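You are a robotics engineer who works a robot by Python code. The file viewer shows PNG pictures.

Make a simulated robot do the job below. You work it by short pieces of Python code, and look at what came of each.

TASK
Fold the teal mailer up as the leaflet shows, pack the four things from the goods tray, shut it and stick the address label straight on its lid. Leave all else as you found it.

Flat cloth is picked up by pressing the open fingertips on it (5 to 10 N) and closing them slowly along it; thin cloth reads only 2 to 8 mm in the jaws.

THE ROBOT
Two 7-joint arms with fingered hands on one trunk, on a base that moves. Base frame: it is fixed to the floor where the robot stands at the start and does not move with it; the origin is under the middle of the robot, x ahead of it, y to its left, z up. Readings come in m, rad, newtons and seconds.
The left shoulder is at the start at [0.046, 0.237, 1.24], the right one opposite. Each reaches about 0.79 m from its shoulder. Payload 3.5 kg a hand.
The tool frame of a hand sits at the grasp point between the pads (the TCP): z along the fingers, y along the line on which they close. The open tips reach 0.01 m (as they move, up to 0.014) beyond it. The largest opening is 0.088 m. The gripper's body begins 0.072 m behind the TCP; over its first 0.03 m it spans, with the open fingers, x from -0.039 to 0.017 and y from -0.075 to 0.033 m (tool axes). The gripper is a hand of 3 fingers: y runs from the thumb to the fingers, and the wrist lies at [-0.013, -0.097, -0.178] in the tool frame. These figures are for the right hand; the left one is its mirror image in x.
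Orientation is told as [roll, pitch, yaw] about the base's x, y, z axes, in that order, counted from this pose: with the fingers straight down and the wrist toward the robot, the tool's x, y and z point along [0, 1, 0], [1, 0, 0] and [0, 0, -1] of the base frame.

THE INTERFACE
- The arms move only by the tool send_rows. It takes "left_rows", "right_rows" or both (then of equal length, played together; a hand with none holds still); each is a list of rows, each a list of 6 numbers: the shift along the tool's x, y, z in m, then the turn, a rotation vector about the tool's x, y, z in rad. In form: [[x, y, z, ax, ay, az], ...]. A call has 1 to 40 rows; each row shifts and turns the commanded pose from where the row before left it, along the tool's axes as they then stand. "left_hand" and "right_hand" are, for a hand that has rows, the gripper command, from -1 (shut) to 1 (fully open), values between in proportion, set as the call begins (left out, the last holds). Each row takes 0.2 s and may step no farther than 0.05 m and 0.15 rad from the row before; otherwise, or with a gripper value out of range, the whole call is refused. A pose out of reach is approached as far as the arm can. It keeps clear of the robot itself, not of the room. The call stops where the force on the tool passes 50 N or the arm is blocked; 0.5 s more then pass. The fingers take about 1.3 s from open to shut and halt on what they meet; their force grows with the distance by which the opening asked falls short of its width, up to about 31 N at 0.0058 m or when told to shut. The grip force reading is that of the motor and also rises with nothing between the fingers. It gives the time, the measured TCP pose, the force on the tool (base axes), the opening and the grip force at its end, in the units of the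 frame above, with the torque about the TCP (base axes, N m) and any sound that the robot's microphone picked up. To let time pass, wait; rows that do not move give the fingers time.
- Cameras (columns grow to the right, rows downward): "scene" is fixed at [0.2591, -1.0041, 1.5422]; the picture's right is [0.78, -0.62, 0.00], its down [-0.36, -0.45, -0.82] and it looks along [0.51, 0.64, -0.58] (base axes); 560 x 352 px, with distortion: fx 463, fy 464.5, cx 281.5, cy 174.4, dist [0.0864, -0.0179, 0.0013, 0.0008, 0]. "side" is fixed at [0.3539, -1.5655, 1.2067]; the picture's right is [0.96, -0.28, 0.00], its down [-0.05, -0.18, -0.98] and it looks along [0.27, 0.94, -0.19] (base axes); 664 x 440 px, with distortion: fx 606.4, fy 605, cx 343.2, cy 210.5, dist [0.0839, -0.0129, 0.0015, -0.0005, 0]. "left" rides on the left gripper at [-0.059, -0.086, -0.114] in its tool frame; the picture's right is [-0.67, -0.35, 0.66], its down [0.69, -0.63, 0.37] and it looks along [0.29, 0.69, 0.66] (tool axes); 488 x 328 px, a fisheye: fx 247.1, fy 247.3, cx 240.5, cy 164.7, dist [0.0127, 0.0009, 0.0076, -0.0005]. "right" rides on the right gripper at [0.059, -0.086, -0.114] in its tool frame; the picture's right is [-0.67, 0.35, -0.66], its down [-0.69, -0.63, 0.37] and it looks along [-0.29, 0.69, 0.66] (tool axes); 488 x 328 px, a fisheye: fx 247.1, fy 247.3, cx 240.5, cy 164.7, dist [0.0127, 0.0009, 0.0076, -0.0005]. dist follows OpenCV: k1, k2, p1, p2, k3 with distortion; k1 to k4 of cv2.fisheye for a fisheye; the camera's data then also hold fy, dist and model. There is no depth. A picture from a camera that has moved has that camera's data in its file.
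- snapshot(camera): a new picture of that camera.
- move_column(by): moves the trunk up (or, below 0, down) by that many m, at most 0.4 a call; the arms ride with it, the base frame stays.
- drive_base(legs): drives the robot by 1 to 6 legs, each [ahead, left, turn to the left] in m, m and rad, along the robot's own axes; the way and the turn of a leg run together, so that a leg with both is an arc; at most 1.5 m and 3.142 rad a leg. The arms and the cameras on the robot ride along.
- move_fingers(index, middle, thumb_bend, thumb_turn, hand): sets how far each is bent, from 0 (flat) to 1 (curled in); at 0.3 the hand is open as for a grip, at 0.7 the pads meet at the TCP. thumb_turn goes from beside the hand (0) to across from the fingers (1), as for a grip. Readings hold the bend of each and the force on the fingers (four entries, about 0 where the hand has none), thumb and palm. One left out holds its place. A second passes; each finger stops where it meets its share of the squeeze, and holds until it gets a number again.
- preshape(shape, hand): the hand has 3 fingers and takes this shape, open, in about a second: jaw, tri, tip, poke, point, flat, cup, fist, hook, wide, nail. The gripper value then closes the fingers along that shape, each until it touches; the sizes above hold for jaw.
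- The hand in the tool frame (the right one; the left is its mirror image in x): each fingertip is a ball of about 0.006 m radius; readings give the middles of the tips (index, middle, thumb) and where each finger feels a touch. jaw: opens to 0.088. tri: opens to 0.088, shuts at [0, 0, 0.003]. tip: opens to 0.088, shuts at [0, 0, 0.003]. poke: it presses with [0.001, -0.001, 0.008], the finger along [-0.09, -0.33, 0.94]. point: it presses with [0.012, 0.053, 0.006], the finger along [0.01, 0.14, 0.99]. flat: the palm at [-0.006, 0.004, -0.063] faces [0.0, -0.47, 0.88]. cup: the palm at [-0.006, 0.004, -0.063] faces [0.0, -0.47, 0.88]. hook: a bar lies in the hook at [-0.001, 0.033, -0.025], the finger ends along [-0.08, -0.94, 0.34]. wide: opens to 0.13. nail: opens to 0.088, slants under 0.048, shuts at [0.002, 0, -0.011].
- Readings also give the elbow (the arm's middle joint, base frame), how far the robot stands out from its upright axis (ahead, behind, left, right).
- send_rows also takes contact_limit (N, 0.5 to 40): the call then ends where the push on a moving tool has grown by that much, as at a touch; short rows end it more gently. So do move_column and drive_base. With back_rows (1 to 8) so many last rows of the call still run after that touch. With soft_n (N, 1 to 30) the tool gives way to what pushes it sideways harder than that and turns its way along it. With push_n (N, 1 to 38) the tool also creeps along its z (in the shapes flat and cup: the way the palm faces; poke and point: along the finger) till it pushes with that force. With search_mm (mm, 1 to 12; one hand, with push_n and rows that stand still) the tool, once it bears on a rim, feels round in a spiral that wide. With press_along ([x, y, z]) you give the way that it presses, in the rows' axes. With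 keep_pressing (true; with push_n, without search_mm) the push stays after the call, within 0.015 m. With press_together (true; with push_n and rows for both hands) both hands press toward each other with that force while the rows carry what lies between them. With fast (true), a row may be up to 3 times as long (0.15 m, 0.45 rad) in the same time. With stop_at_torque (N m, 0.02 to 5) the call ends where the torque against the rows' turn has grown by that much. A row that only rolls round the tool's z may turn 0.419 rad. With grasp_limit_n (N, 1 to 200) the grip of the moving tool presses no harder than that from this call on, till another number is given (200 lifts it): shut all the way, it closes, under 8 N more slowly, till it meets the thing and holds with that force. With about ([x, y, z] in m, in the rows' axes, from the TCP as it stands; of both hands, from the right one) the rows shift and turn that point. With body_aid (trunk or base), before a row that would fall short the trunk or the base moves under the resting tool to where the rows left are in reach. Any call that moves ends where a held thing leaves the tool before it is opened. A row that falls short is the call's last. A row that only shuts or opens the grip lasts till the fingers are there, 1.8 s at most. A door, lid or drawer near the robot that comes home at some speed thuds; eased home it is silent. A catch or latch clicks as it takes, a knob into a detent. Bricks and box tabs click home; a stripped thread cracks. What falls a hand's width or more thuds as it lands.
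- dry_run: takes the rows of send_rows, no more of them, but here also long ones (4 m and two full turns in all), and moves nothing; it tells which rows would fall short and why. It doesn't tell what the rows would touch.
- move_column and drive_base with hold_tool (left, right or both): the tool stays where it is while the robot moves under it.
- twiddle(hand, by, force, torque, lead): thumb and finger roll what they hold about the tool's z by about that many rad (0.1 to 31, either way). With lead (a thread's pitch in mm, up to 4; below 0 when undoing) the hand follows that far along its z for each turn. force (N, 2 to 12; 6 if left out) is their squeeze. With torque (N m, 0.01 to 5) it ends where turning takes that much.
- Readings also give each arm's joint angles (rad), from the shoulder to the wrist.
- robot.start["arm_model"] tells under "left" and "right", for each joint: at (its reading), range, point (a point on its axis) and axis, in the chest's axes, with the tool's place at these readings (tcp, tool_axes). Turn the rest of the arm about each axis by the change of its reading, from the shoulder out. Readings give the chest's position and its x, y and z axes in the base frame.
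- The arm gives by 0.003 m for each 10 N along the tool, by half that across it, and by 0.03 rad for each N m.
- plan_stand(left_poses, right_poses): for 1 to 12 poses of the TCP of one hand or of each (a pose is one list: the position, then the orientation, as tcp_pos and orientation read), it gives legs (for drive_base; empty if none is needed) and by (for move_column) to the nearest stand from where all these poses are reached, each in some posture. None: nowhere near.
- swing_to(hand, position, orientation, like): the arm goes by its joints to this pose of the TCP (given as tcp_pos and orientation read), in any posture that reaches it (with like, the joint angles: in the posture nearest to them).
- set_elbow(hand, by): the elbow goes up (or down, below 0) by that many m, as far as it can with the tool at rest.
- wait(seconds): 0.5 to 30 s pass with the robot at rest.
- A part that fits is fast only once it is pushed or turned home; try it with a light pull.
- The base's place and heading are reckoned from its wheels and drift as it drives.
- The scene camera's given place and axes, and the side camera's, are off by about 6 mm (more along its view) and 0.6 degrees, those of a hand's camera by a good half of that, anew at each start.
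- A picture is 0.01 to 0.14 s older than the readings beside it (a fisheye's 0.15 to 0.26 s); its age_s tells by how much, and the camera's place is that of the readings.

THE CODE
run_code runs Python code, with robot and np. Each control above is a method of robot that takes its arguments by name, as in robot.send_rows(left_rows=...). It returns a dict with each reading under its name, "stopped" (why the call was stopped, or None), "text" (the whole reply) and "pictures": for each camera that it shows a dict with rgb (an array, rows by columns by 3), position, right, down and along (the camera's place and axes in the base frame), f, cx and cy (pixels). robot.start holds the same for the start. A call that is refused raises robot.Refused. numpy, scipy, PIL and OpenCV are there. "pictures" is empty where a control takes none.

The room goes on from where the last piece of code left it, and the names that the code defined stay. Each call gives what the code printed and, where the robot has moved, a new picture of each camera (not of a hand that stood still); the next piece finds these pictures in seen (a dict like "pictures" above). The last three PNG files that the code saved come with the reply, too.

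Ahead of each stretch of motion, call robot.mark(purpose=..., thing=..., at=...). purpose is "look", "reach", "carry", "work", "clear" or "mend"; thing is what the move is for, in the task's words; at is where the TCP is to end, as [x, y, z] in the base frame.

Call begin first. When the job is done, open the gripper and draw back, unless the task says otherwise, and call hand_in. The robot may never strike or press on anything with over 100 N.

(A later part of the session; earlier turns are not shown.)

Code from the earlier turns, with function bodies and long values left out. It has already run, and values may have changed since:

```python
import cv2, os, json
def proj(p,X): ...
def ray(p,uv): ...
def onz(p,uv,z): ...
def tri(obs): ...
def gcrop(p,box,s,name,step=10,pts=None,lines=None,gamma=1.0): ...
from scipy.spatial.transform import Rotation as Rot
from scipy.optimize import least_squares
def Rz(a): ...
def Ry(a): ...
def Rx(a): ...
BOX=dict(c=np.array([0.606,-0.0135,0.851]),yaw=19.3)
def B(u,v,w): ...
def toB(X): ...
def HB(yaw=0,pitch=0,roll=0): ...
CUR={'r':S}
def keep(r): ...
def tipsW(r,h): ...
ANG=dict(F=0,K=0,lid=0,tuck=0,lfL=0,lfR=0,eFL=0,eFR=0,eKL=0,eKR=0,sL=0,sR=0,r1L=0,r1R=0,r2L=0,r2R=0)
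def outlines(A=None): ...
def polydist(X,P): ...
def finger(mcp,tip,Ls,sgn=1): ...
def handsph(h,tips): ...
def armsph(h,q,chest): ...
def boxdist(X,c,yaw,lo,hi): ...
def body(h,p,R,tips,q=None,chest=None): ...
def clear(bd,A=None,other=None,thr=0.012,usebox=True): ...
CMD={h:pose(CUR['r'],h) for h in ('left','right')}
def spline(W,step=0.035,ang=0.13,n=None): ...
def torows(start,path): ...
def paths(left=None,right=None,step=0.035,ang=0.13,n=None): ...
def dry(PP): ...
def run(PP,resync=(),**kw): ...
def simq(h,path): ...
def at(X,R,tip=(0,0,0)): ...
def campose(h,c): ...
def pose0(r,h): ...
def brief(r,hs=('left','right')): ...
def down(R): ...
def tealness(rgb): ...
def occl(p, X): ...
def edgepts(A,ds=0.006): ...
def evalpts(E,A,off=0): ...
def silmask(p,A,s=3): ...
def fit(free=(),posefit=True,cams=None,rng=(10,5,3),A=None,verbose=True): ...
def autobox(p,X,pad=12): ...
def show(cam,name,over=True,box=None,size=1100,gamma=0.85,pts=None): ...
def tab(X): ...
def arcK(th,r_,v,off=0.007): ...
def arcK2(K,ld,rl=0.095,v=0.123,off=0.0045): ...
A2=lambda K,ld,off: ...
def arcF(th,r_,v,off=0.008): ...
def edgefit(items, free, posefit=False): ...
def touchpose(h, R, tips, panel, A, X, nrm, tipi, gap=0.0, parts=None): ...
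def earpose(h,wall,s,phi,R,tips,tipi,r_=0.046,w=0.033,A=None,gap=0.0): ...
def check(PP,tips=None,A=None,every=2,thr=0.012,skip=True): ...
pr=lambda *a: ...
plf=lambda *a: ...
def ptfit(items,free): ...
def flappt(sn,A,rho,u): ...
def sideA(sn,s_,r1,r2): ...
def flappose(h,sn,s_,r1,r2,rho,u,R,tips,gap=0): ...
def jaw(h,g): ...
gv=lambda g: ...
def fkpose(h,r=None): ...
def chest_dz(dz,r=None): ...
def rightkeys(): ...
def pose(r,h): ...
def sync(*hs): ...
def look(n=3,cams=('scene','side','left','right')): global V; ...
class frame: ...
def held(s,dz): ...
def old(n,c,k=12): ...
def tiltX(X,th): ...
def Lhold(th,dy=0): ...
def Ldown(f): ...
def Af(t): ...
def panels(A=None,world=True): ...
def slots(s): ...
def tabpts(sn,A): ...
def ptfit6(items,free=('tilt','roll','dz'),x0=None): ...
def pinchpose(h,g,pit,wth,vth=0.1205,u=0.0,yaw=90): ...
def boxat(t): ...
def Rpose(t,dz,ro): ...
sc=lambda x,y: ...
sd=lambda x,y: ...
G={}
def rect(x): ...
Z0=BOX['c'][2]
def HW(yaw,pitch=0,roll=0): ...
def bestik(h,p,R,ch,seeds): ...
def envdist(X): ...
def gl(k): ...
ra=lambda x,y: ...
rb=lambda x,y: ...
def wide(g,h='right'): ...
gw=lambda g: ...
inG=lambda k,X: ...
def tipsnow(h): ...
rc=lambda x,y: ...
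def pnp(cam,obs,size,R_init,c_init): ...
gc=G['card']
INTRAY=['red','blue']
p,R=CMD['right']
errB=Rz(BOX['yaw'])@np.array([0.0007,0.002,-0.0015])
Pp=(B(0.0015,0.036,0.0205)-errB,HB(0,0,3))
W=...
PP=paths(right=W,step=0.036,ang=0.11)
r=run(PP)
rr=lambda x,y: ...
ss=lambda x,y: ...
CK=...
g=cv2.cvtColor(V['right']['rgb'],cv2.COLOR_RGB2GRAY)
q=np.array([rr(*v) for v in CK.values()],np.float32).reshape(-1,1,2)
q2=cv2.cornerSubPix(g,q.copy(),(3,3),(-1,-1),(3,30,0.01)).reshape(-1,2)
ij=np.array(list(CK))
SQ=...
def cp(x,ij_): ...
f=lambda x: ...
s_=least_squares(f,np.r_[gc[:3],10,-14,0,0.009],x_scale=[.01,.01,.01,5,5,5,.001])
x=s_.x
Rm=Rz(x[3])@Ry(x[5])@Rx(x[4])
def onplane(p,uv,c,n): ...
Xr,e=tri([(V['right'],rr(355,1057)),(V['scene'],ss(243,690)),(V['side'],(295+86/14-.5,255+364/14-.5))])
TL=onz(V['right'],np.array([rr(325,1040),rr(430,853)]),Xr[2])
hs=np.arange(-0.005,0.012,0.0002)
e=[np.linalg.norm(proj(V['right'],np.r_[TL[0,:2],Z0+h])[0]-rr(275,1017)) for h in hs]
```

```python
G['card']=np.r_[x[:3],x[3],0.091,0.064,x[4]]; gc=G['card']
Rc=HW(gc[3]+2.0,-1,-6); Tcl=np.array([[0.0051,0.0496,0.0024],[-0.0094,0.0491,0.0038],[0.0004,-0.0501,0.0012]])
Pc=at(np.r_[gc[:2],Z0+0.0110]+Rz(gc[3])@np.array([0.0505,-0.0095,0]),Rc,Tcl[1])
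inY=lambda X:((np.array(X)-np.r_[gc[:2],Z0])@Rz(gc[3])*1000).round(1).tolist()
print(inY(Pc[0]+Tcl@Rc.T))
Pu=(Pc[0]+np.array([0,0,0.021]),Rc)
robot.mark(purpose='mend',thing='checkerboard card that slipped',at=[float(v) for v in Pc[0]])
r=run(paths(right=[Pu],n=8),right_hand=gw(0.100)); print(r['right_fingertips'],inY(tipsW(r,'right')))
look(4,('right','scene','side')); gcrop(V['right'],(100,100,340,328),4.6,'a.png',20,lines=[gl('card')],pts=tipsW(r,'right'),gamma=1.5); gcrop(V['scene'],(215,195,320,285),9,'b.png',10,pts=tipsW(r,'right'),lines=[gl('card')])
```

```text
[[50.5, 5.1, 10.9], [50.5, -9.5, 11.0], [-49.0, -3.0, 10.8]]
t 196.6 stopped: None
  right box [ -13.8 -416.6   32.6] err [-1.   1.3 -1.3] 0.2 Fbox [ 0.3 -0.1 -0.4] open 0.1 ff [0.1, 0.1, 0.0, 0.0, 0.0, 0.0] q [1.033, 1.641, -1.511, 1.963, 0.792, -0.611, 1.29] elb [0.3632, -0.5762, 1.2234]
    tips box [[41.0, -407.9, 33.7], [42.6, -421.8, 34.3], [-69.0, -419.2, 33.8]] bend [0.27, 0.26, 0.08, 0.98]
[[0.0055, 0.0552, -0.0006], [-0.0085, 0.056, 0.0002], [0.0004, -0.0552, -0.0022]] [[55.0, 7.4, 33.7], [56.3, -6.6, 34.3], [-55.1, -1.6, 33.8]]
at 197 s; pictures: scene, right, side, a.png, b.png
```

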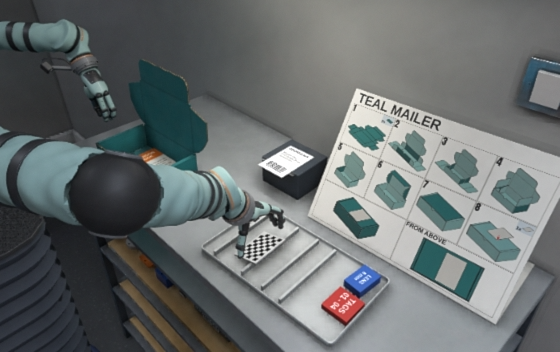

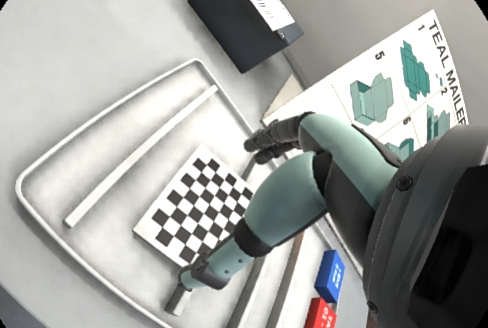

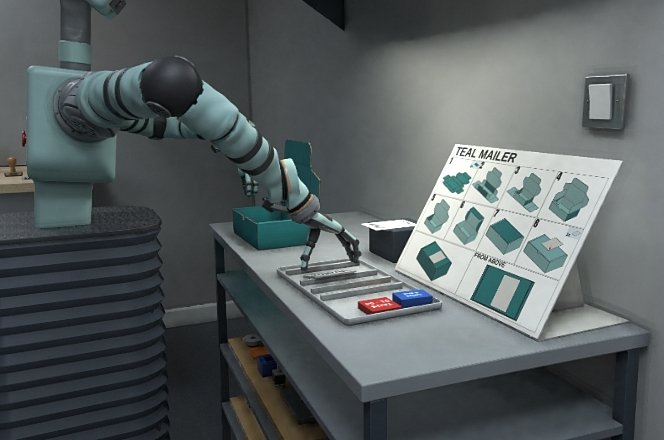

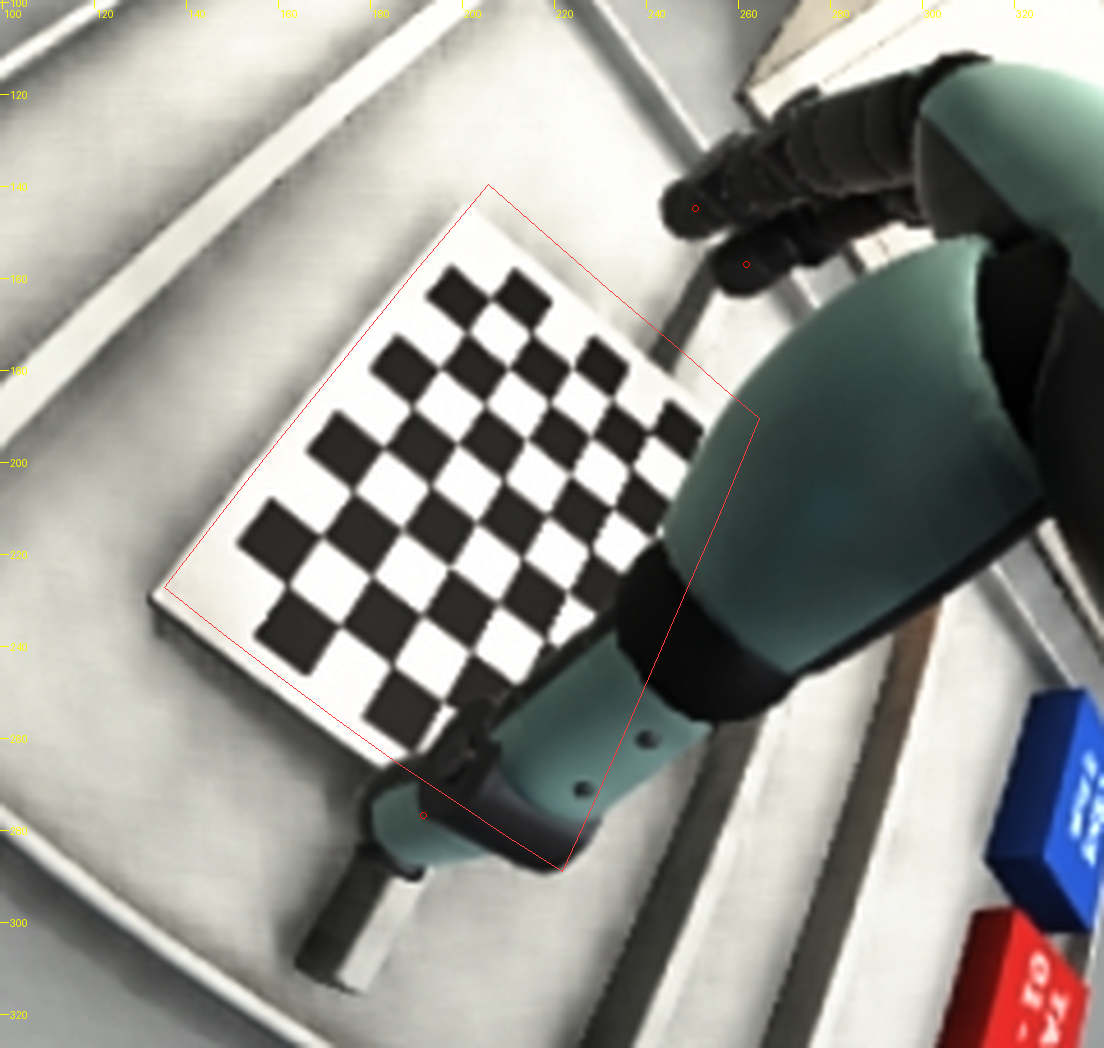

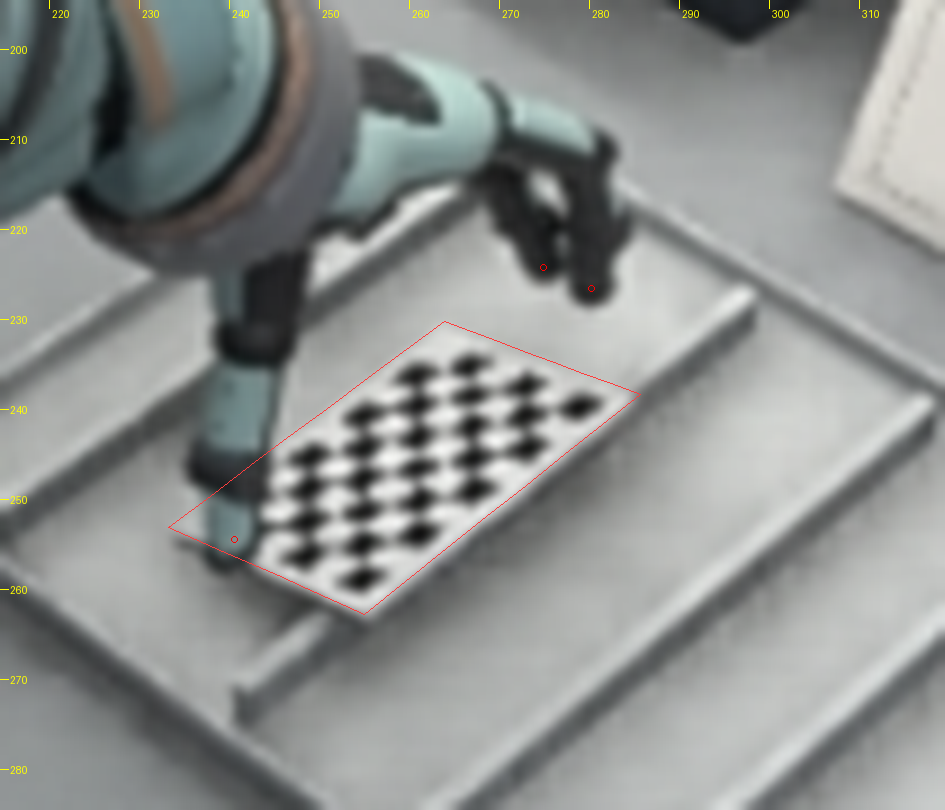

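```python
p,R=CMD['right']; Pg=(p+Rz(gc[3])@np.array([-0.001,-0.0022,-0.0205]),R)
r=run(paths(right=[Pg],n=3)); print(inY(tipsW(r,'right')))
r=keep(robot.send_rows(right_rows=[[0,0,0.001,0,0,0]]*2,push_n=3)); sync('right'); brief(r,('right',)); print(inY(tipsW(r,'right')))
look(4,('right','scene','side')); gcrop(V['right'],(100,100,340,328),4.6,'a.png',20,pts=tipsW(r,'right'),gamma=1.5); gcrop(V['side'],(285,235,385,300),10,'c.png',10,pts=tipsW(r,'right'))
```

```text
t 197.5 stopped: None
  right box [ -14.8 -418.1   11.2] err [-1.1  2.1 -2.3] 0.3 Fbox [ 0.9 -0.2 -0.6] open 0.1 ff [0.0, 0.0, 0.1, 0.0, 0.0, 0.0] q [0.977, 1.6, -1.499, 1.923, 0.71, -0.586, 1.335] elb [0.3737, -0.5749, 1.2155]
    tips box [[39.9, -409.2, 12.2], [41.6, -423.1, 12.8], [-70.0, -420.8, 12.3]] bend [0.27, 0.26, 0.08, 0.98]
[[54.0, 6.1, 12.2], [55.3, -7.9, 12.8], [-56.2, -3.1, 12.3]]
t 198.2 stopped: None
  right box [ -15.  -418.7    7.6] err [0. 0. 0.] 0.0 Fbox [-0.4 -0.   0.1] open 0.1004 ff [0.1, 0.1, 0.0, 0.1, 0.8, 0.0] q [0.967, 1.593, -1.496, 1.916, 0.696, -0.585, 1.344] elb [0.3758, -0.5755, 1.2083]
    tips box [[39.7, -409.9, 8.6], [41.4, -423.8, 9.2], [-70.2, -421.4, 8.8]] bend [0.27, 0.26, 0.08, 0.98]
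  > right_touch: [-, -, [-0.0004, -0.0567, 0.0047]]
[[53.8, 5.4, 8.6], [55.1, -8.6, 9.2], [-56.4, -3.7, 8.8]]
at 198 s; pictures: scene, right, side, a.png, c.png
```

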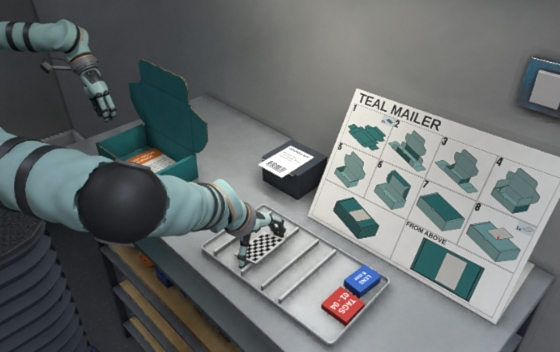

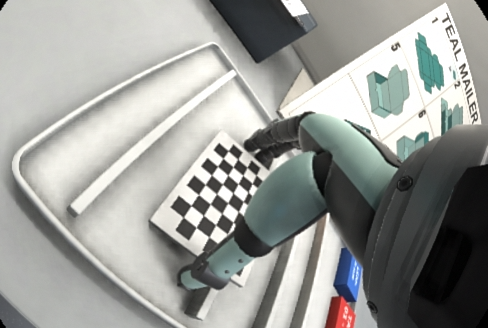

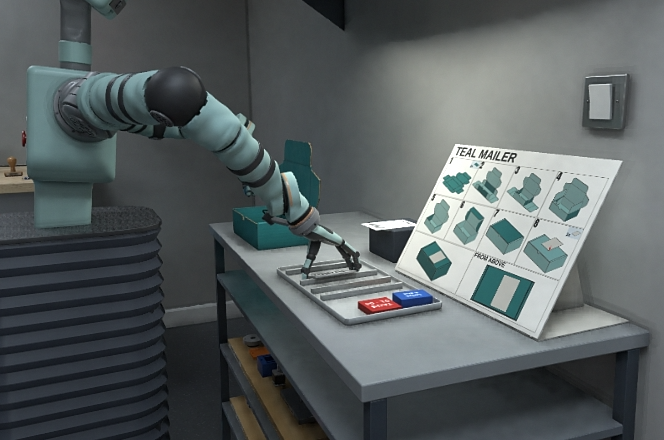

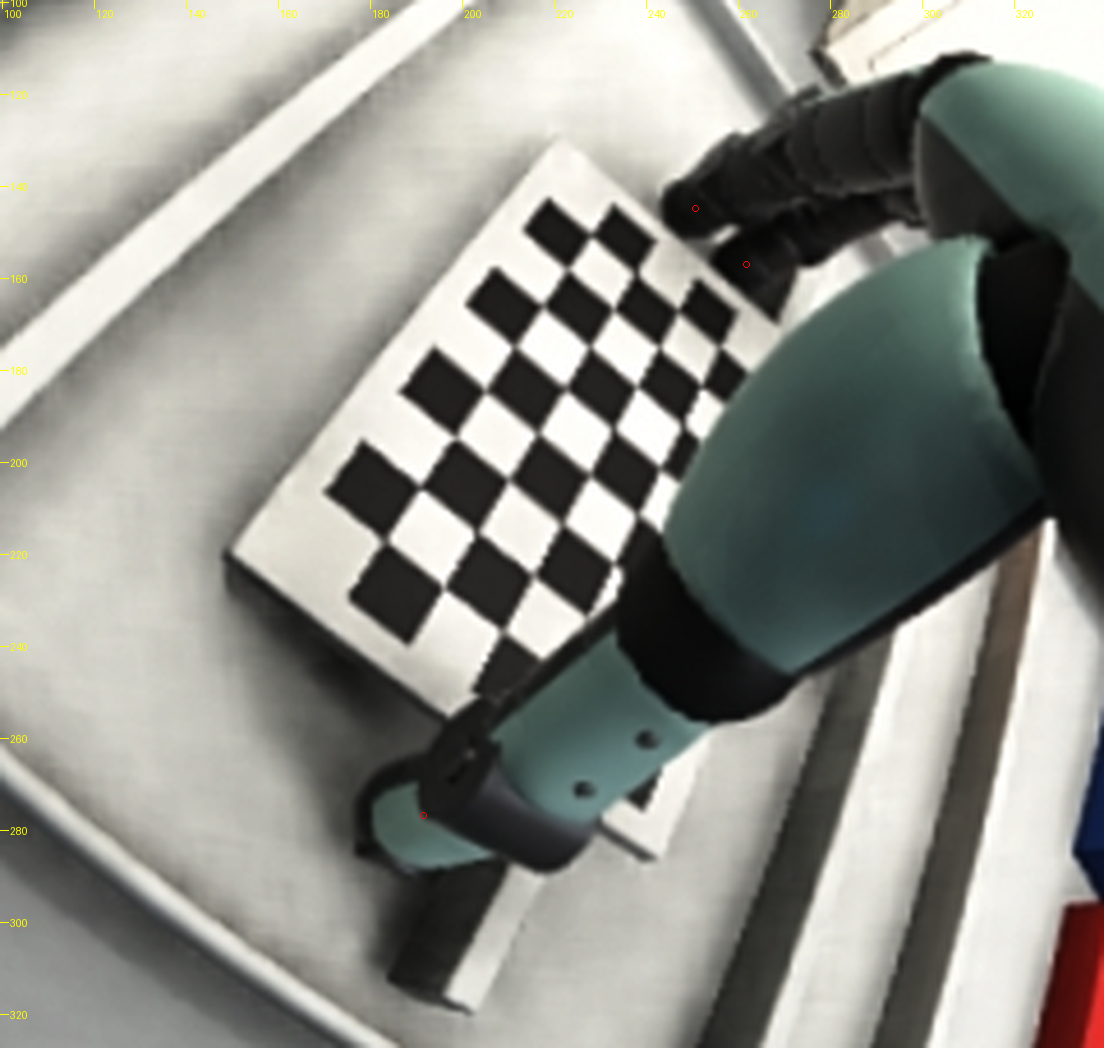

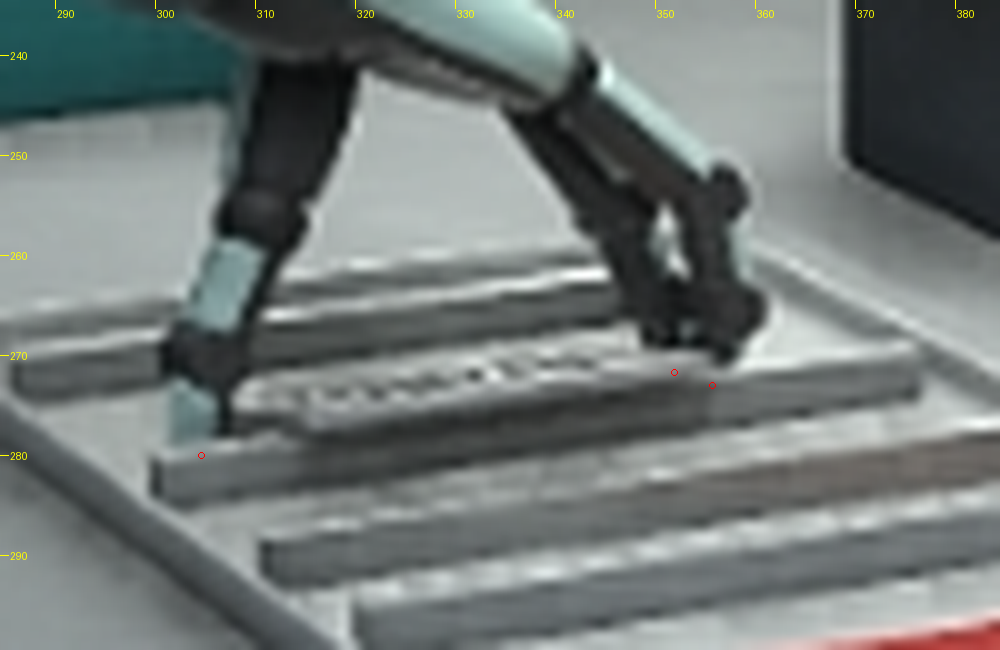

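```python
import inspect
print(BOX); print(ANG); print(G); print(INTRAY)
brief(CUR['r'])
```

```text
{'c': array([ 0.60662276, -0.01568471,  0.84069609]), 'yaw': np.float64(9.141732870939617)}
{'F': np.float64(90.96167151106329), 'K': np.float64(84.22664298860107), 'lid': np.float64(3.172430388394134), 'tuck': np.float64(3.3250708789006405), 'lfL': np.float64(3.4090650322613296), 'lfR': np.float64(0.9344899100835361), 'eFL': 90, 'eFR': 90, 'eKL': 90, 'eKR': 90, 'sL': 91, 'sR': np.float64(94.01349440737616), 'r1L': 88, 'r1R': 88, 'r2L': 91, 'r2R': 91, 'tilt': 0, 'roll': 0, 'dz': 0}
{'book': array([ 0.68308372, -0.54384999,  0.86311459,  9.94642402,  0.14597819,
        0.10314959, -0.01722616]), 'red': array([ 6.90809371e-01, -6.37582986e-01,  8.58740830e-01,  7.53946474e+00,
        5.54548768e-02,  5.45464432e-02, -4.94815199e-03]), 'blue': array([ 7.57292630e-01, -6.21401143e-01,  8.64347316e-01,  2.36116198e+00,
        5.86027023e-02,  3.89108756e-02, -9.20330593e-04]), 'card': array([  0.65905559,  -0.42906038,   0.85703792,  10.40586115,
         0.091     ,   0.064     , -13.73593329]), 'tray': array([ 0.68293716, -0.50175856,  0.85441764,  9.44278738,  0.18804586,
        0.3352414 , -0.01112259])}
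['red', 'blue']
t 198.2 stopped: None
  left box [ -6.5 165.  100.7] err [ 0.3 -0.4 -1.8] 0.1 Fbox [ 0.2 -0.6  0.3] open 0.0228 ff [0.0, 0.0, 0.0, 0.1, 0.1, 0.1] q [0.984, 1.101, -0.916, 1.808, 2.164, -1.239, -0.476] elb [0.3321, 0.4164, 1.1274]
    tips box [[-11.1, 147.9, 97.2], [3.8, 148.0, 98.3], [-6.5, 182.6, 98.0]] bend [0.6, 0.6, 0.59, 1.0]
  right box [ -15.  -418.7    7.6] err [0. 0. 0.] 0.0 Fbox [-0.4 -0.   0.1] open 0.1004 ff [0.1, 0.1, 0.0, 0.1, 0.8, 0.0] q [0.967, 1.593, -1.496, 1.916, 0.696, -0.585, 1.344] elb [0.3758, -0.5755, 1.2083]
    tips box [[39.7, -409.9, 8.6], [41.4, -423.8, 9.2], [-70.2, -421.4, 8.8]] bend [0.27, 0.26, 0.08, 0.98]
  > right_touch: [-, -, [-0.0004, -0.0567, 0.0047]]
at 198 s; pictures: none, as the robot has not moved
```

```python
V=look(3)
from PIL import Image
for c in ['right','scene']:
    im=Image.fromarray(np.clip(V[c]['rgb'],0,255).astype(np.uint8)); im=im.resize((im.width*2,im.height*2),Image.LANCZOS); im.save(f'/tmp/{c}.png')
print(CUR['r'].keys())
```

```text
dict_keys(['stopped', 'text', 't', 'left_tcp_pos', 'left_orientation', 'left_force', 'left_ft_torque', 'left_opening', 'left_grip_force', 'left_shape', 'left_bend', 'left_finger forces', 'left_fingertips', 'left_joint angles', 'left_elbow', 'right_tcp_pos', 'right_orientation', 'right_force', 'right_ft_torque', 'right_opening', 'right_grip_force', 'right_shape', 'right_bend', 'right_finger forces', 'right_fingertips', 'right_touch', 'right_joint angles', 'right_elbow', "right joints allow a turn about the tool's z of", 'trunk travel left (down, up)', 'robot x, y, heading', 'stands out', 'chest position', 'chest axes', 'pictures'])
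at 198 s; pictures: right.png, scene.png
```

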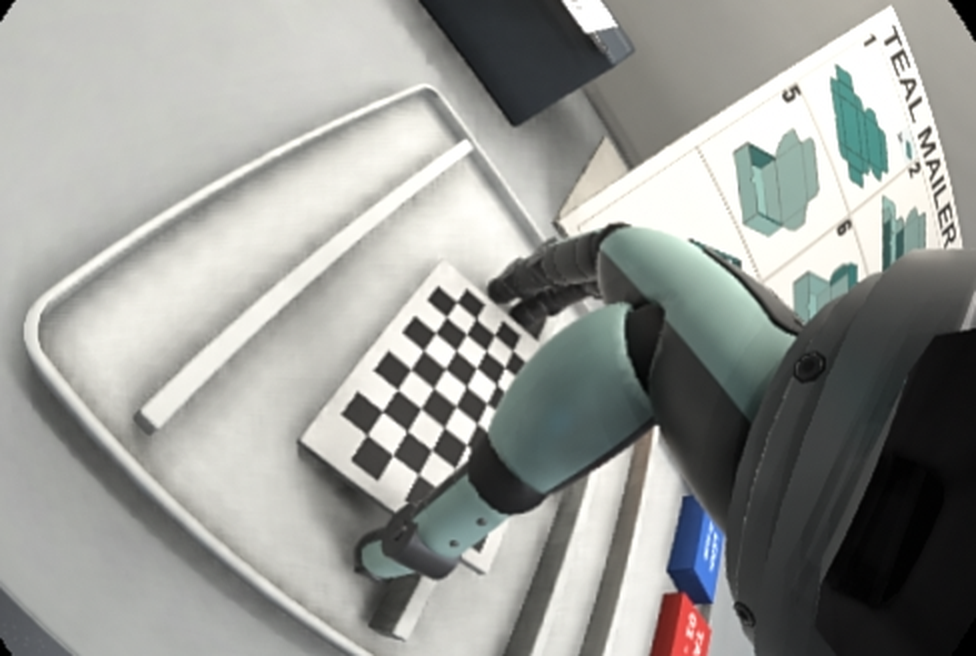

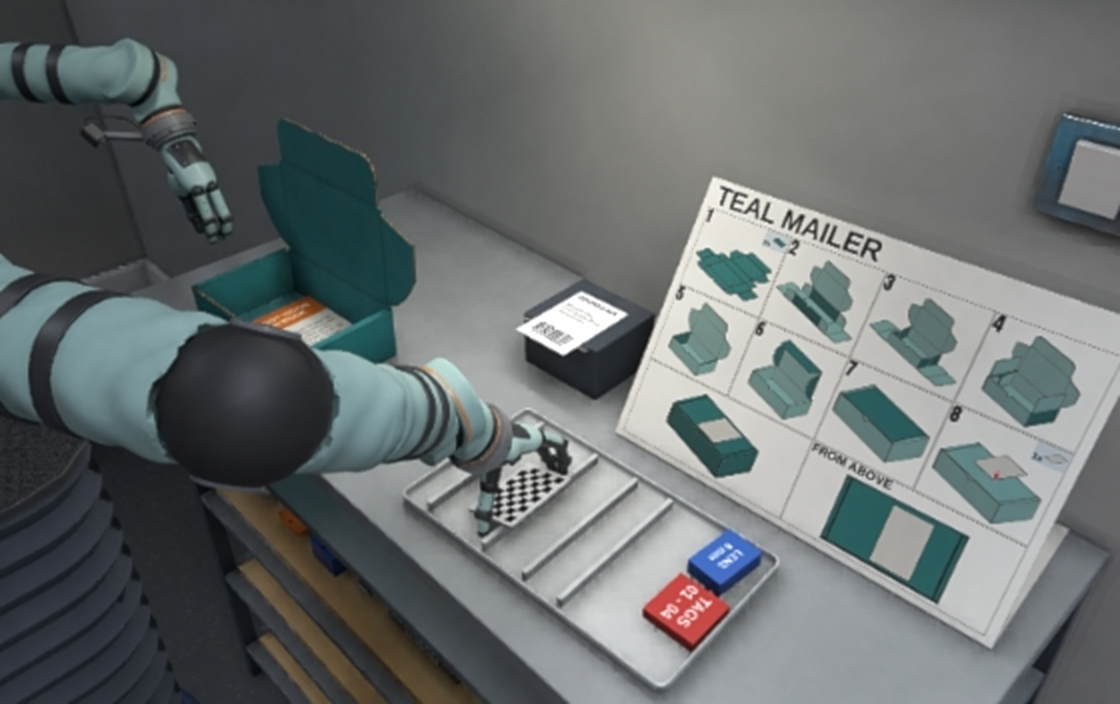

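```python
robot.mark(purpose='reach',thing='checkered card from the goods tray',at=[float(x) for x in pose(CUR['r'],'right')[0]])
r=keep(robot.send_rows(right_rows=[[0]*6]*5,right_hand=-1,grasp_limit_n=9,push_n=2))
sync('right'); brief(r,('right',)); print(inY(tipsW(r,'right')), r['right_grip_force'])
```

```text
t 199.9 stopped: None
  right box [ -15.4 -418.3   11.6] err [0. 0. 0.] 0.0 Fbox [-0.2 -0.4  5.6] open 0.0828 ff [4.5, 4.9, 0.1, 0.1, 7.8, 0.0] q [0.97, 1.597, -1.494, 1.92, 0.7, -0.588, 1.342] elb [0.3716, -0.5751, 1.2084]
    tips box [[34.1, -410.4, 11.0], [32.8, -426.2, 10.1], [-65.4, -421.6, 9.4]] bend [0.31, 0.32, 0.35, 0.97]
  > right_touch: [[0.0044, 0.0467, -0.0019], [-0.0062, 0.048, 0.0042], [0.0001, -0.0449, -0.0045]]
[[48.2, 5.0, 11.0], [46.5, -10.8, 10.1], [-51.6, -4.0, 9.4]] 8.6
at 200 s; pictures: scene, right, side
```

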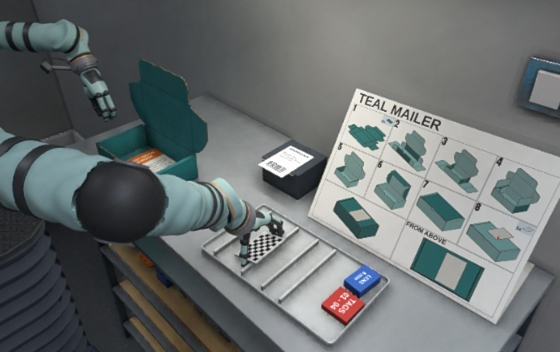

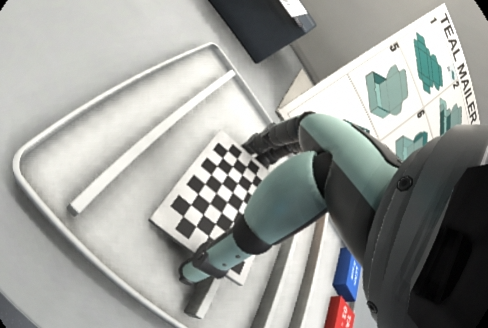

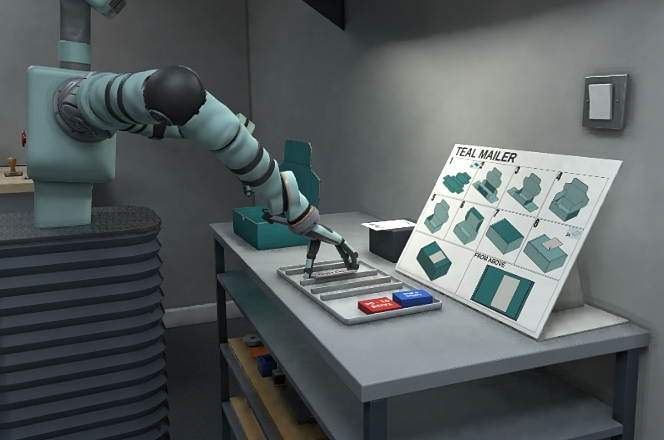

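```python
V=look(3,('right','side','scene'))
r=CUR['r']; p,R=pose(r,'right')
print('tips tool',r['right_fingertips'])
for t in r['right_touch']: print(inY(p+R@np.array(t)))
def crop(cam,box,s,name):
    im=Image.fromarray(np.clip(V[cam]['rgb'],0,255).astype(np.uint8)).crop(box); im=im.resize((int(im.width*s),int(im.height*s)),Image.LANCZOS); im.save(name)
crop('right',(130,100,330,328),4,'/tmp/a.png'); crop('side',(270,220,400,300),8,'/tmp/b.png'); crop('scene',(200,195,310,285),8,'/tmp/c.png')
```

```text
tips tool [[0.005, 0.0499, 0.0011], [-0.0105, 0.0476, 0.0035], [-0.0002, -0.0501, 0.0012]]
[44.9, 4.6, 13.9]
[46.7, -6.5, 9.0]
[-46.5, -2.9, 15.1]
at 200 s; pictures: a.png, b.png, c.png
```

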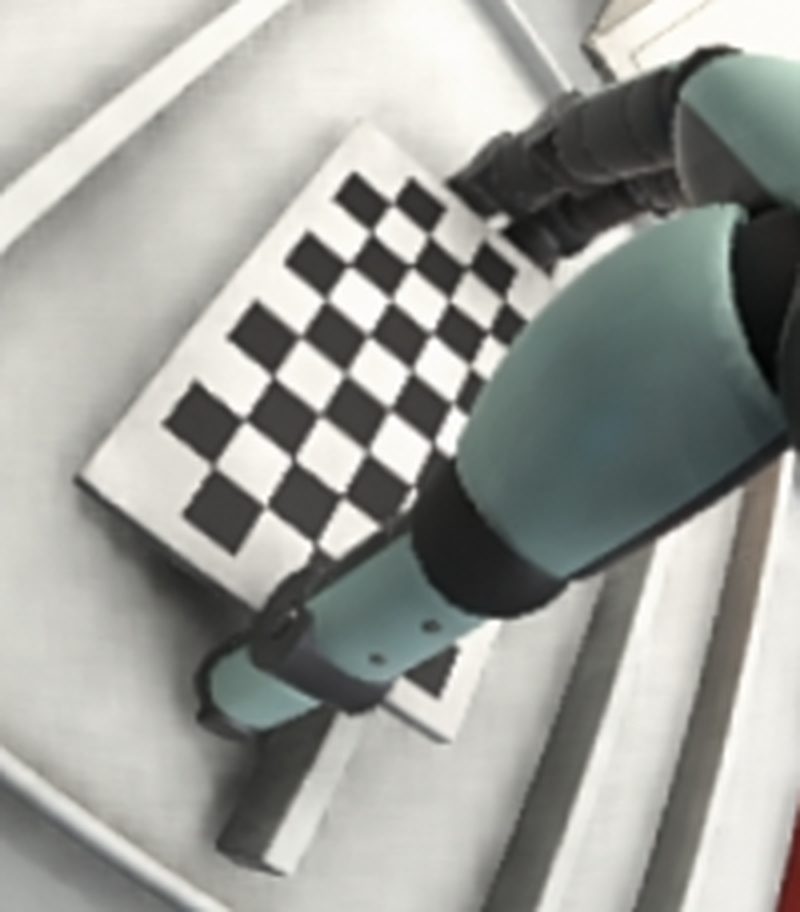

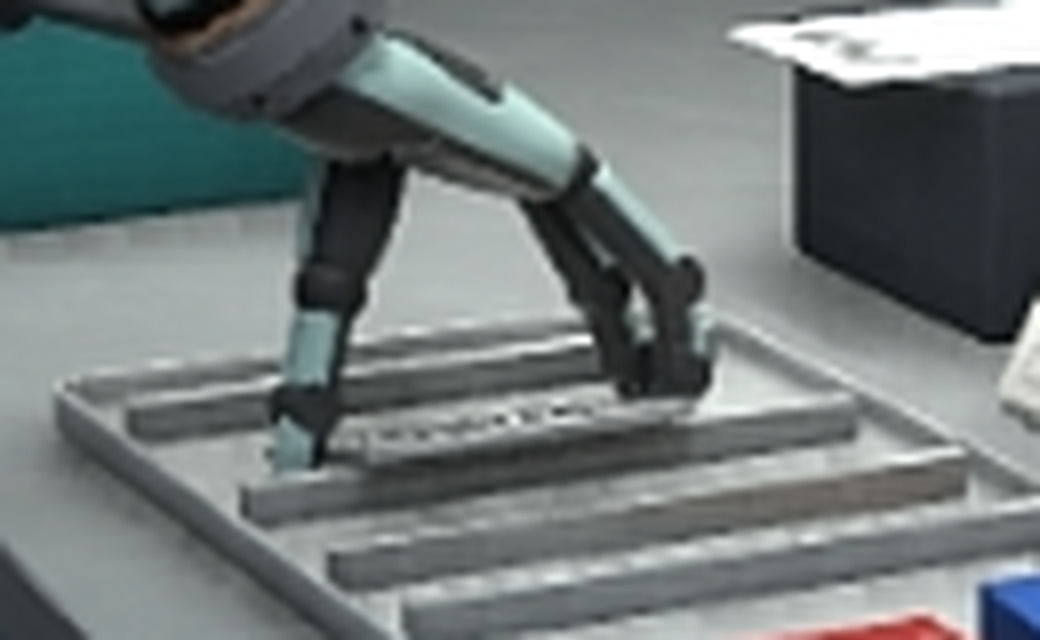

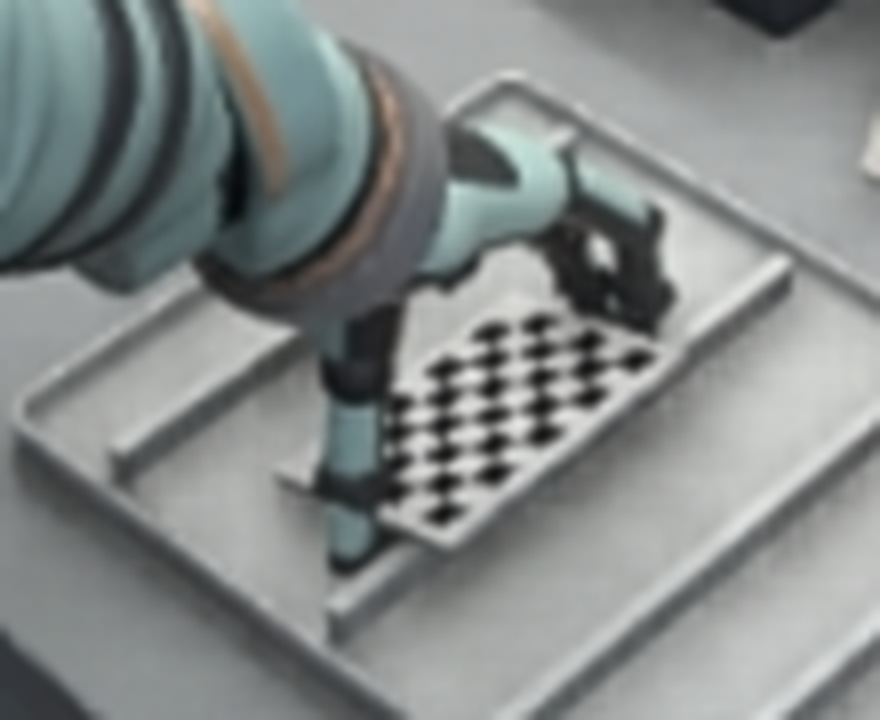

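```python
p,R=pose(CUR['r'],'right')
robot.mark(purpose='carry',thing='checkered card into the mailer',at=[float(x) for x in B(0.0015,0.036,0.0205)])
PP={'right':[(p+np.array([0,0,z]),R) for z in (0.003,0.007,0.013,0.021,0.029,0.037)]}
r=run(PP)
print(r['right_fingertips'], r['right_grip_force'])
```

```text
t 201.5 stopped: None
  right box [ -15.2 -418.4   48.3] err [ 0.2 -0.2 -0.3] 0.1 Fbox [-0.2 -0.1 -0.7] open 0.0824 ff [5.1, 3.8, 0.1, 0.0, 8.9, 0.0] q [1.052, 1.674, -1.499, 1.984, 0.857, -0.62, 1.239] elb [0.3605, -0.5799, 1.2333]
    tips box [[34.3, -410.7, 47.6], [33.2, -425.6, 47.1], [-64.0, -421.1, 45.2]] bend [0.31, 0.32, 0.36, 0.97]
  > right_touch: [[0.0062, 0.0462, -0.0022], [-0.0097, 0.0457, -0.0003], [0.0, -0.0438, -0.0054]]
[[0.005, 0.0499, 0.0011], [-0.0097, 0.0479, 0.0031], [0.0004, -0.0489, 0.0021]] 8.8
at 202 s; pictures: scene, right, side
```

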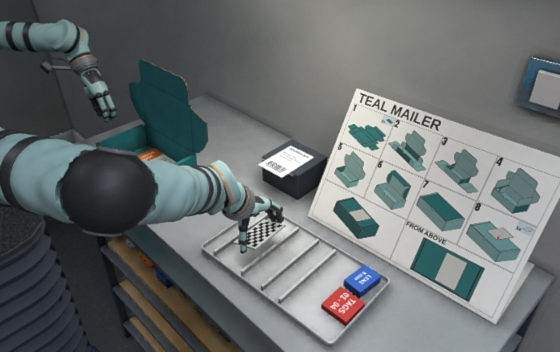

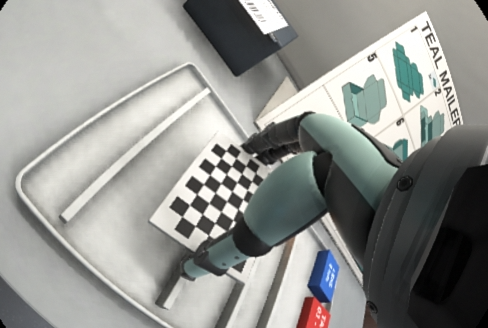

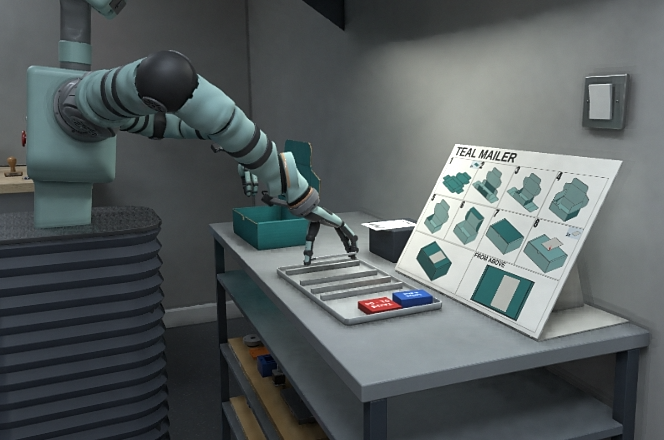

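```python
V=look(3)
gcrop(V['right'],(140,115,290,300),6,'/tmp/a.png')
gcrop(V['side'],(285,230,375,290),12,'/tmp/b.png')
```

```text
at 202 s; pictures: a.png, b.png
```

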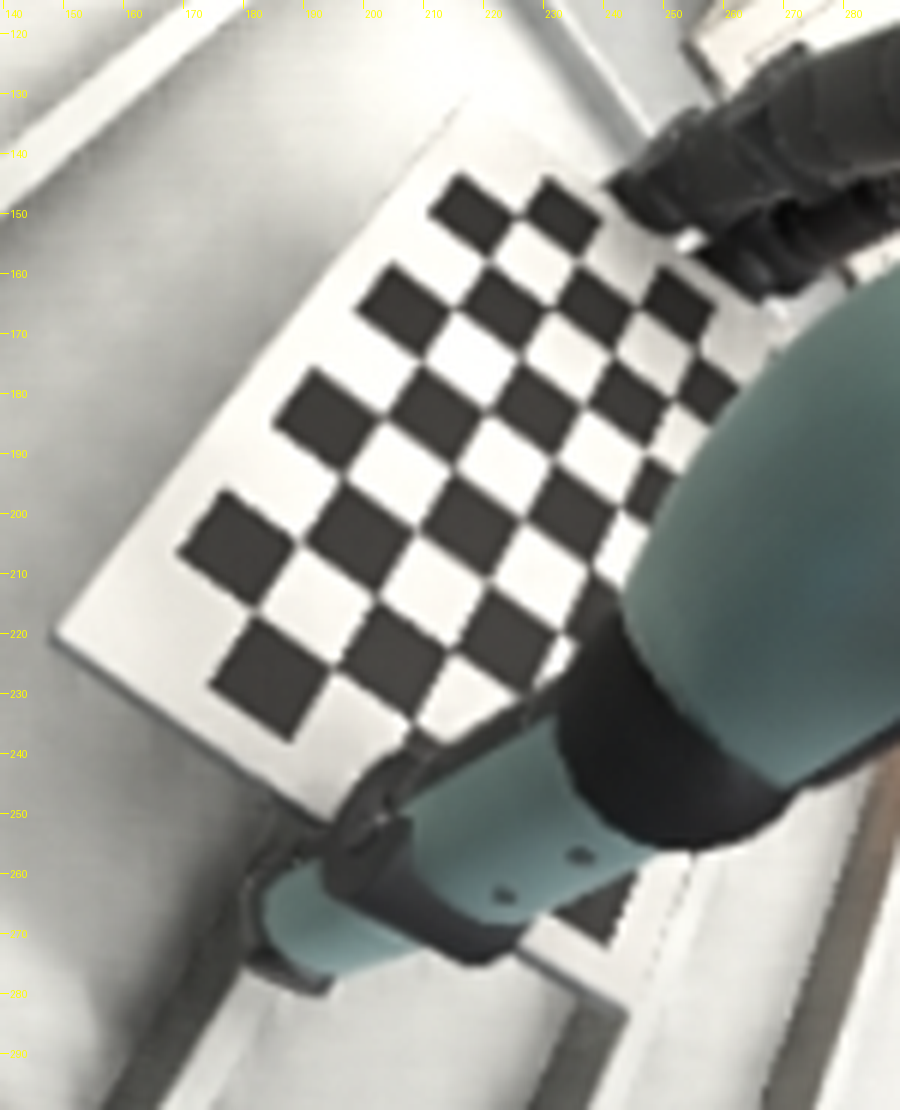

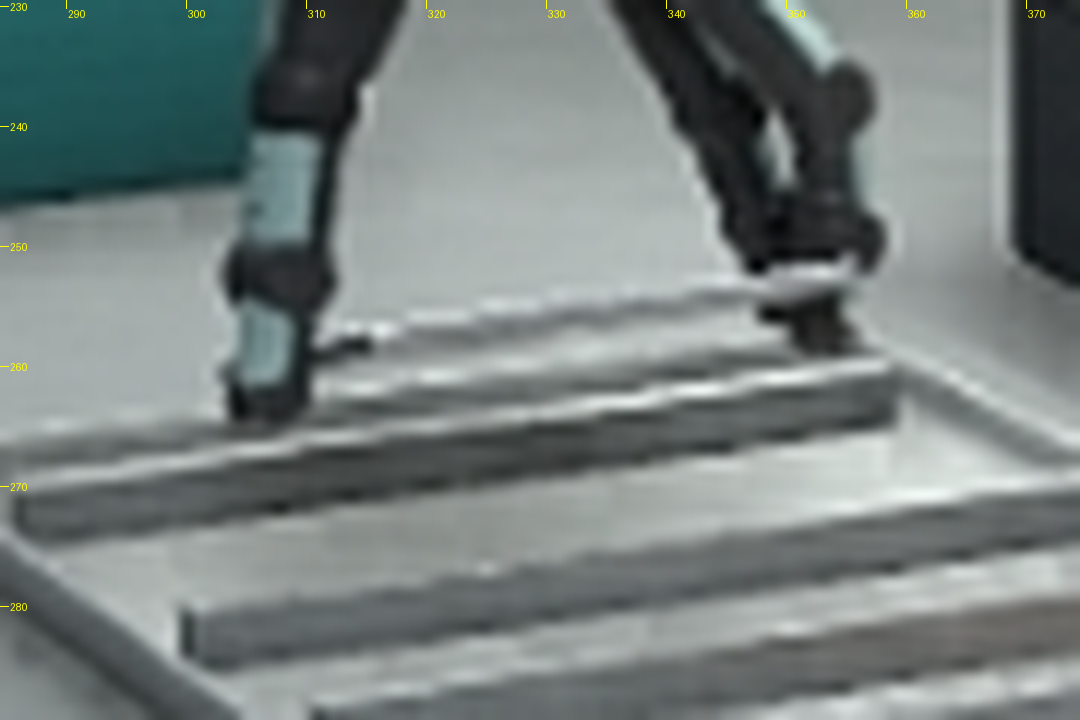

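```python
px=lambda x,y:np.array([x/6+140-.5,y/6+115-.5])
rows=[[(257,610),(297,543),(343,477),(385,418),(422,362),(453,310),(487,258),(522,216)],
[(333,672),(378,598),(418,530),(455,472),(490,412),(523,360),(553,310),(578,260)],
[(413,725),(450,652),(490,585),(525,520),(557,462),(587,410),(614,357),(640,310)],
[None,None,(560,630),(590,570),(620,508),(647,455),(675,402),(697,350)]]
import cv2
gray=cv2.cvtColor(np.clip(V['right']['rgb'],0,255).astype(np.uint8),cv2.COLOR_RGB2GRAY)
obs=[]
for j,rw in enumerate(rows):
    for i,q in enumerate(rw):
        if q is None: continue
        c=cv2.cornerSubPix(gray,np.float32([[px(*q)]]),(3,3),(-1,-1),(3,30,0.01))[0,0]
        obs.append((i,j,c if np.linalg.norm(c-px(*q))<1.5 else px(*q)))
p,R=pose(CUR['r'],'right')
def model(x):
    Rc=Rot.from_rotvec(x[3:6]).as_matrix()@Rz(10); c=p+x[:3]; s=x[6]
    P=[c+Rc@np.array([(i-3.5)*s,(2-j)*s,0]) for i,j,_ in obs]
    K=[c+Rc@np.array([a*0.0455,b*x[7],0]) for a,b in ((-1,1),(-1,-1),(1,1))]
    return c,Rc,np.array(P),np.array(K)
def f(x):
    c,Rc,P,K=model(x)
    return np.r_[(proj(V['right'],P)-np.array([o[2] for o in obs])).ravel(),0.5*(proj(V['right'],K)-np.array([px(52,632),px(627,1012),px(470,95)])).ravel()]
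s_=least_squares(f,np.r_[0,0,0.004,0,0,0,0.0088,0.032]); c,Rc,P,K=model(s_.x)
print(s_.x.round(4),np.abs(s_.fun).max().round(2),s_.fun[-6:].round(1))
cT=R.T@(c-p); RcT=R.T@Rc; print('card in tool',(cT*1000).round(1),RcT.round(3))
print('world euler',Rot.from_matrix(Rc).as_euler('xyz',degrees=True).round(1))
```

```text
[ 2.900e-03  2.100e-03  1.000e-04 -3.155e-01 -6.440e-02  1.680e-02
  9.100e-03  3.200e-02] 0.41 [ 0.2  0.   0.3 -0.1  0.4 -0.4]
card in tool [ 1.4  3.3 -0.2] [[-0.024  0.976  0.216]
 [ 1.     0.02   0.021]
 [ 0.016  0.216 -0.976]]
world euler [-18.4  -0.3  11. ]
at 202 s; pictures: none, as the robot has not moved
```

```python
p,R=CMD['right']
errB=np.array([0.0007,0.002,-0.0015])
Rp=HB(0,0,8)
Pp=B(*(np.array([0.0012,0.036,0.0215])-errB))
W=[(p+np.array([-0.02,0.08,0.05]),HW(11,0,-2)),(B(-0.008,-0.13,0.114),HB(0,0,4)),(B(-0.004,0.016,0.108),HB(0,0,8)),(Pp+np.array([0,0,0.055]),Rp),(Pp+np.array([0,0,0.03]),Rp)]
PP=paths(right=W,step=0.03)
for q in PP['right']: print(np.round(toB(q[0]),4))
check(PP,every=1); dry(PP)
cardK=np.array([cT+np.array([0,0,-0.002])+RcT@np.array([a*0.0455,b*0.032,0]) for a in (-1,0,1) for b in (-1,0,1)])
for q in PP['right']:
    X=cardK@q[1].T+q[0]; print({k:round(float(polydist(X,P).min())*1000) for k,P in panels().items() if polydist(X,P).min()<0.025})
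```

```text
[-0.0186 -0.3951  0.0675]
[-0.0212 -0.3711  0.0845]
[-0.0224 -0.3463  0.0961]
[-0.0221 -0.3206  0.1009]
[-0.0207 -0.2936  0.1044]
[-0.0188 -0.2657  0.1074]
[-0.0164 -0.2371  0.1099]
[-0.0138 -0.2082  0.1118]
[-0.0114 -0.1792  0.1131]
[-0.0092 -0.1503  0.1138]
[-0.0076 -0.1218  0.114 ]
[-0.007  -0.0912  0.1137]
[-0.0069 -0.0596  0.113 ]
[-0.0068 -0.0292  0.1119]
[-0.0059 -0.0025  0.1101]
[-0.0036  0.0184  0.1072]
[0.0004 0.0337 0.0813]
[0.0005 0.034  0.053 ]
0 right m0.46 e0.000 
1 right m0.39 e0.000 
2 right m0.34 e0.000 
3 right m0.31 e0.000 
4 right m0.28 e0.000 
5 right m0.26 e0.000 
6 right m0.25 e0.000 
7 right m0.25 e0.000 
8 right m0.27 e0.000 
9 right m0.29 e0.000 
10 right m0.31 e0.000 
11 right m0.35 e0.000 
12 right m0.39 e0.000 
13 right m0.45 e0.000 
14 right m0.50 e0.000 
15 right m0.56 e0.000 
16 right m0.64 e0.000 middle2~lid:11 middle3~lid:11
17 right m0.68 e0.000 middle2~K:10 middle2~lid:10 middle3~K:10 middle3~lid:10 thumb2~F:10 middle1~lid:12
every row is in reach
right fingertips at the last pose, as now bent (base frame): [[0.652, 0.031, 0.891], [0.652, 0.017, 0.887], [0.555, 0.01, 0.891]]
{}
{}
{}
{}
{}
{}
{}
{}
{}
{}
{}
{}
{}
{}
{}
{}
{'lid': 24}
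{'F': 23, 'K': 22}
at 202 s; pictures: scene, side
```

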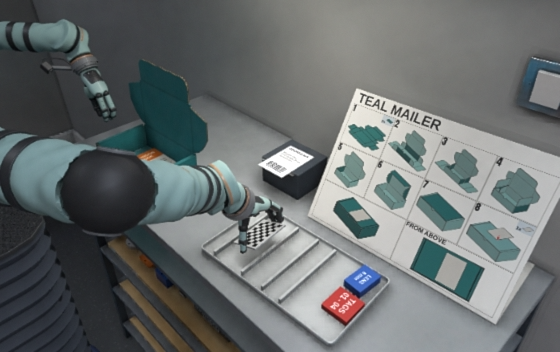

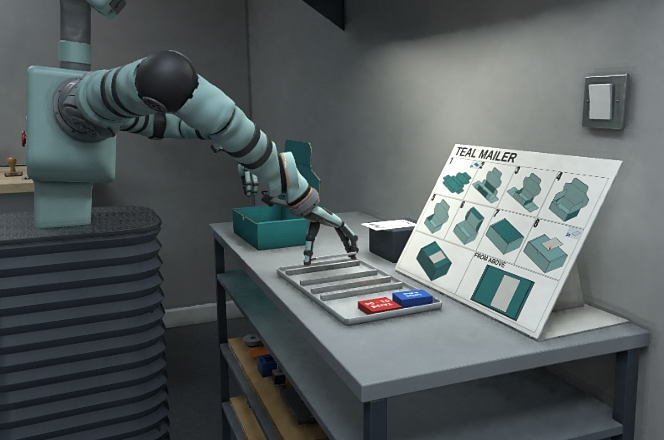

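```python
W=[(p+np.array([-0.02,0.08,0.05]),HW(11,0,-2)),(B(-0.008,-0.13,0.114),HB(0,0,4)),(B(-0.004,0.016,0.108),HB(0,0,8)),(Pp+np.array([0,0,0.055]),Rp)]
PP=paths(right=W,step=0.03)
PP['right']+=[(Pp+np.array([0,0,z]),Rp) for z in (0.034,0.018,0.009)]
r=run(PP)
if not r['stopped'] and r['right_opening']>0.078:
    PP={'right':[(Pp+np.array([0,0,z]),Rp) for z in (0.005,0.002,0.0)]}
    r=run(PP,contact_limit=2)
```

```text
t 205.7 stopped: stopped in row 19 (right hand): the held thing left the tool; the commanded pose is now the measured one
  right box [ 2.2 35.2 63.6] err [0. 0. 0.] 0.0 Fbox [ 0.2 -1.5 -0.2] open 0.0672 ff [0.0, 0.0, 0.1, 0.1, 0.1, 0.1] q [1.429, 0.543, -1.456, 1.883, 1.159, -1.628, 2.297] elb [0.5409, -0.3126, 1.1366]
    tips box [[42.6, 40.5, 60.2], [38.1, 26.0, 58.8], [-37.3, 35.3, 60.3]] bend [0.38, 0.43, 0.39, 0.99]
at 206 s; pictures: scene, right, side
```

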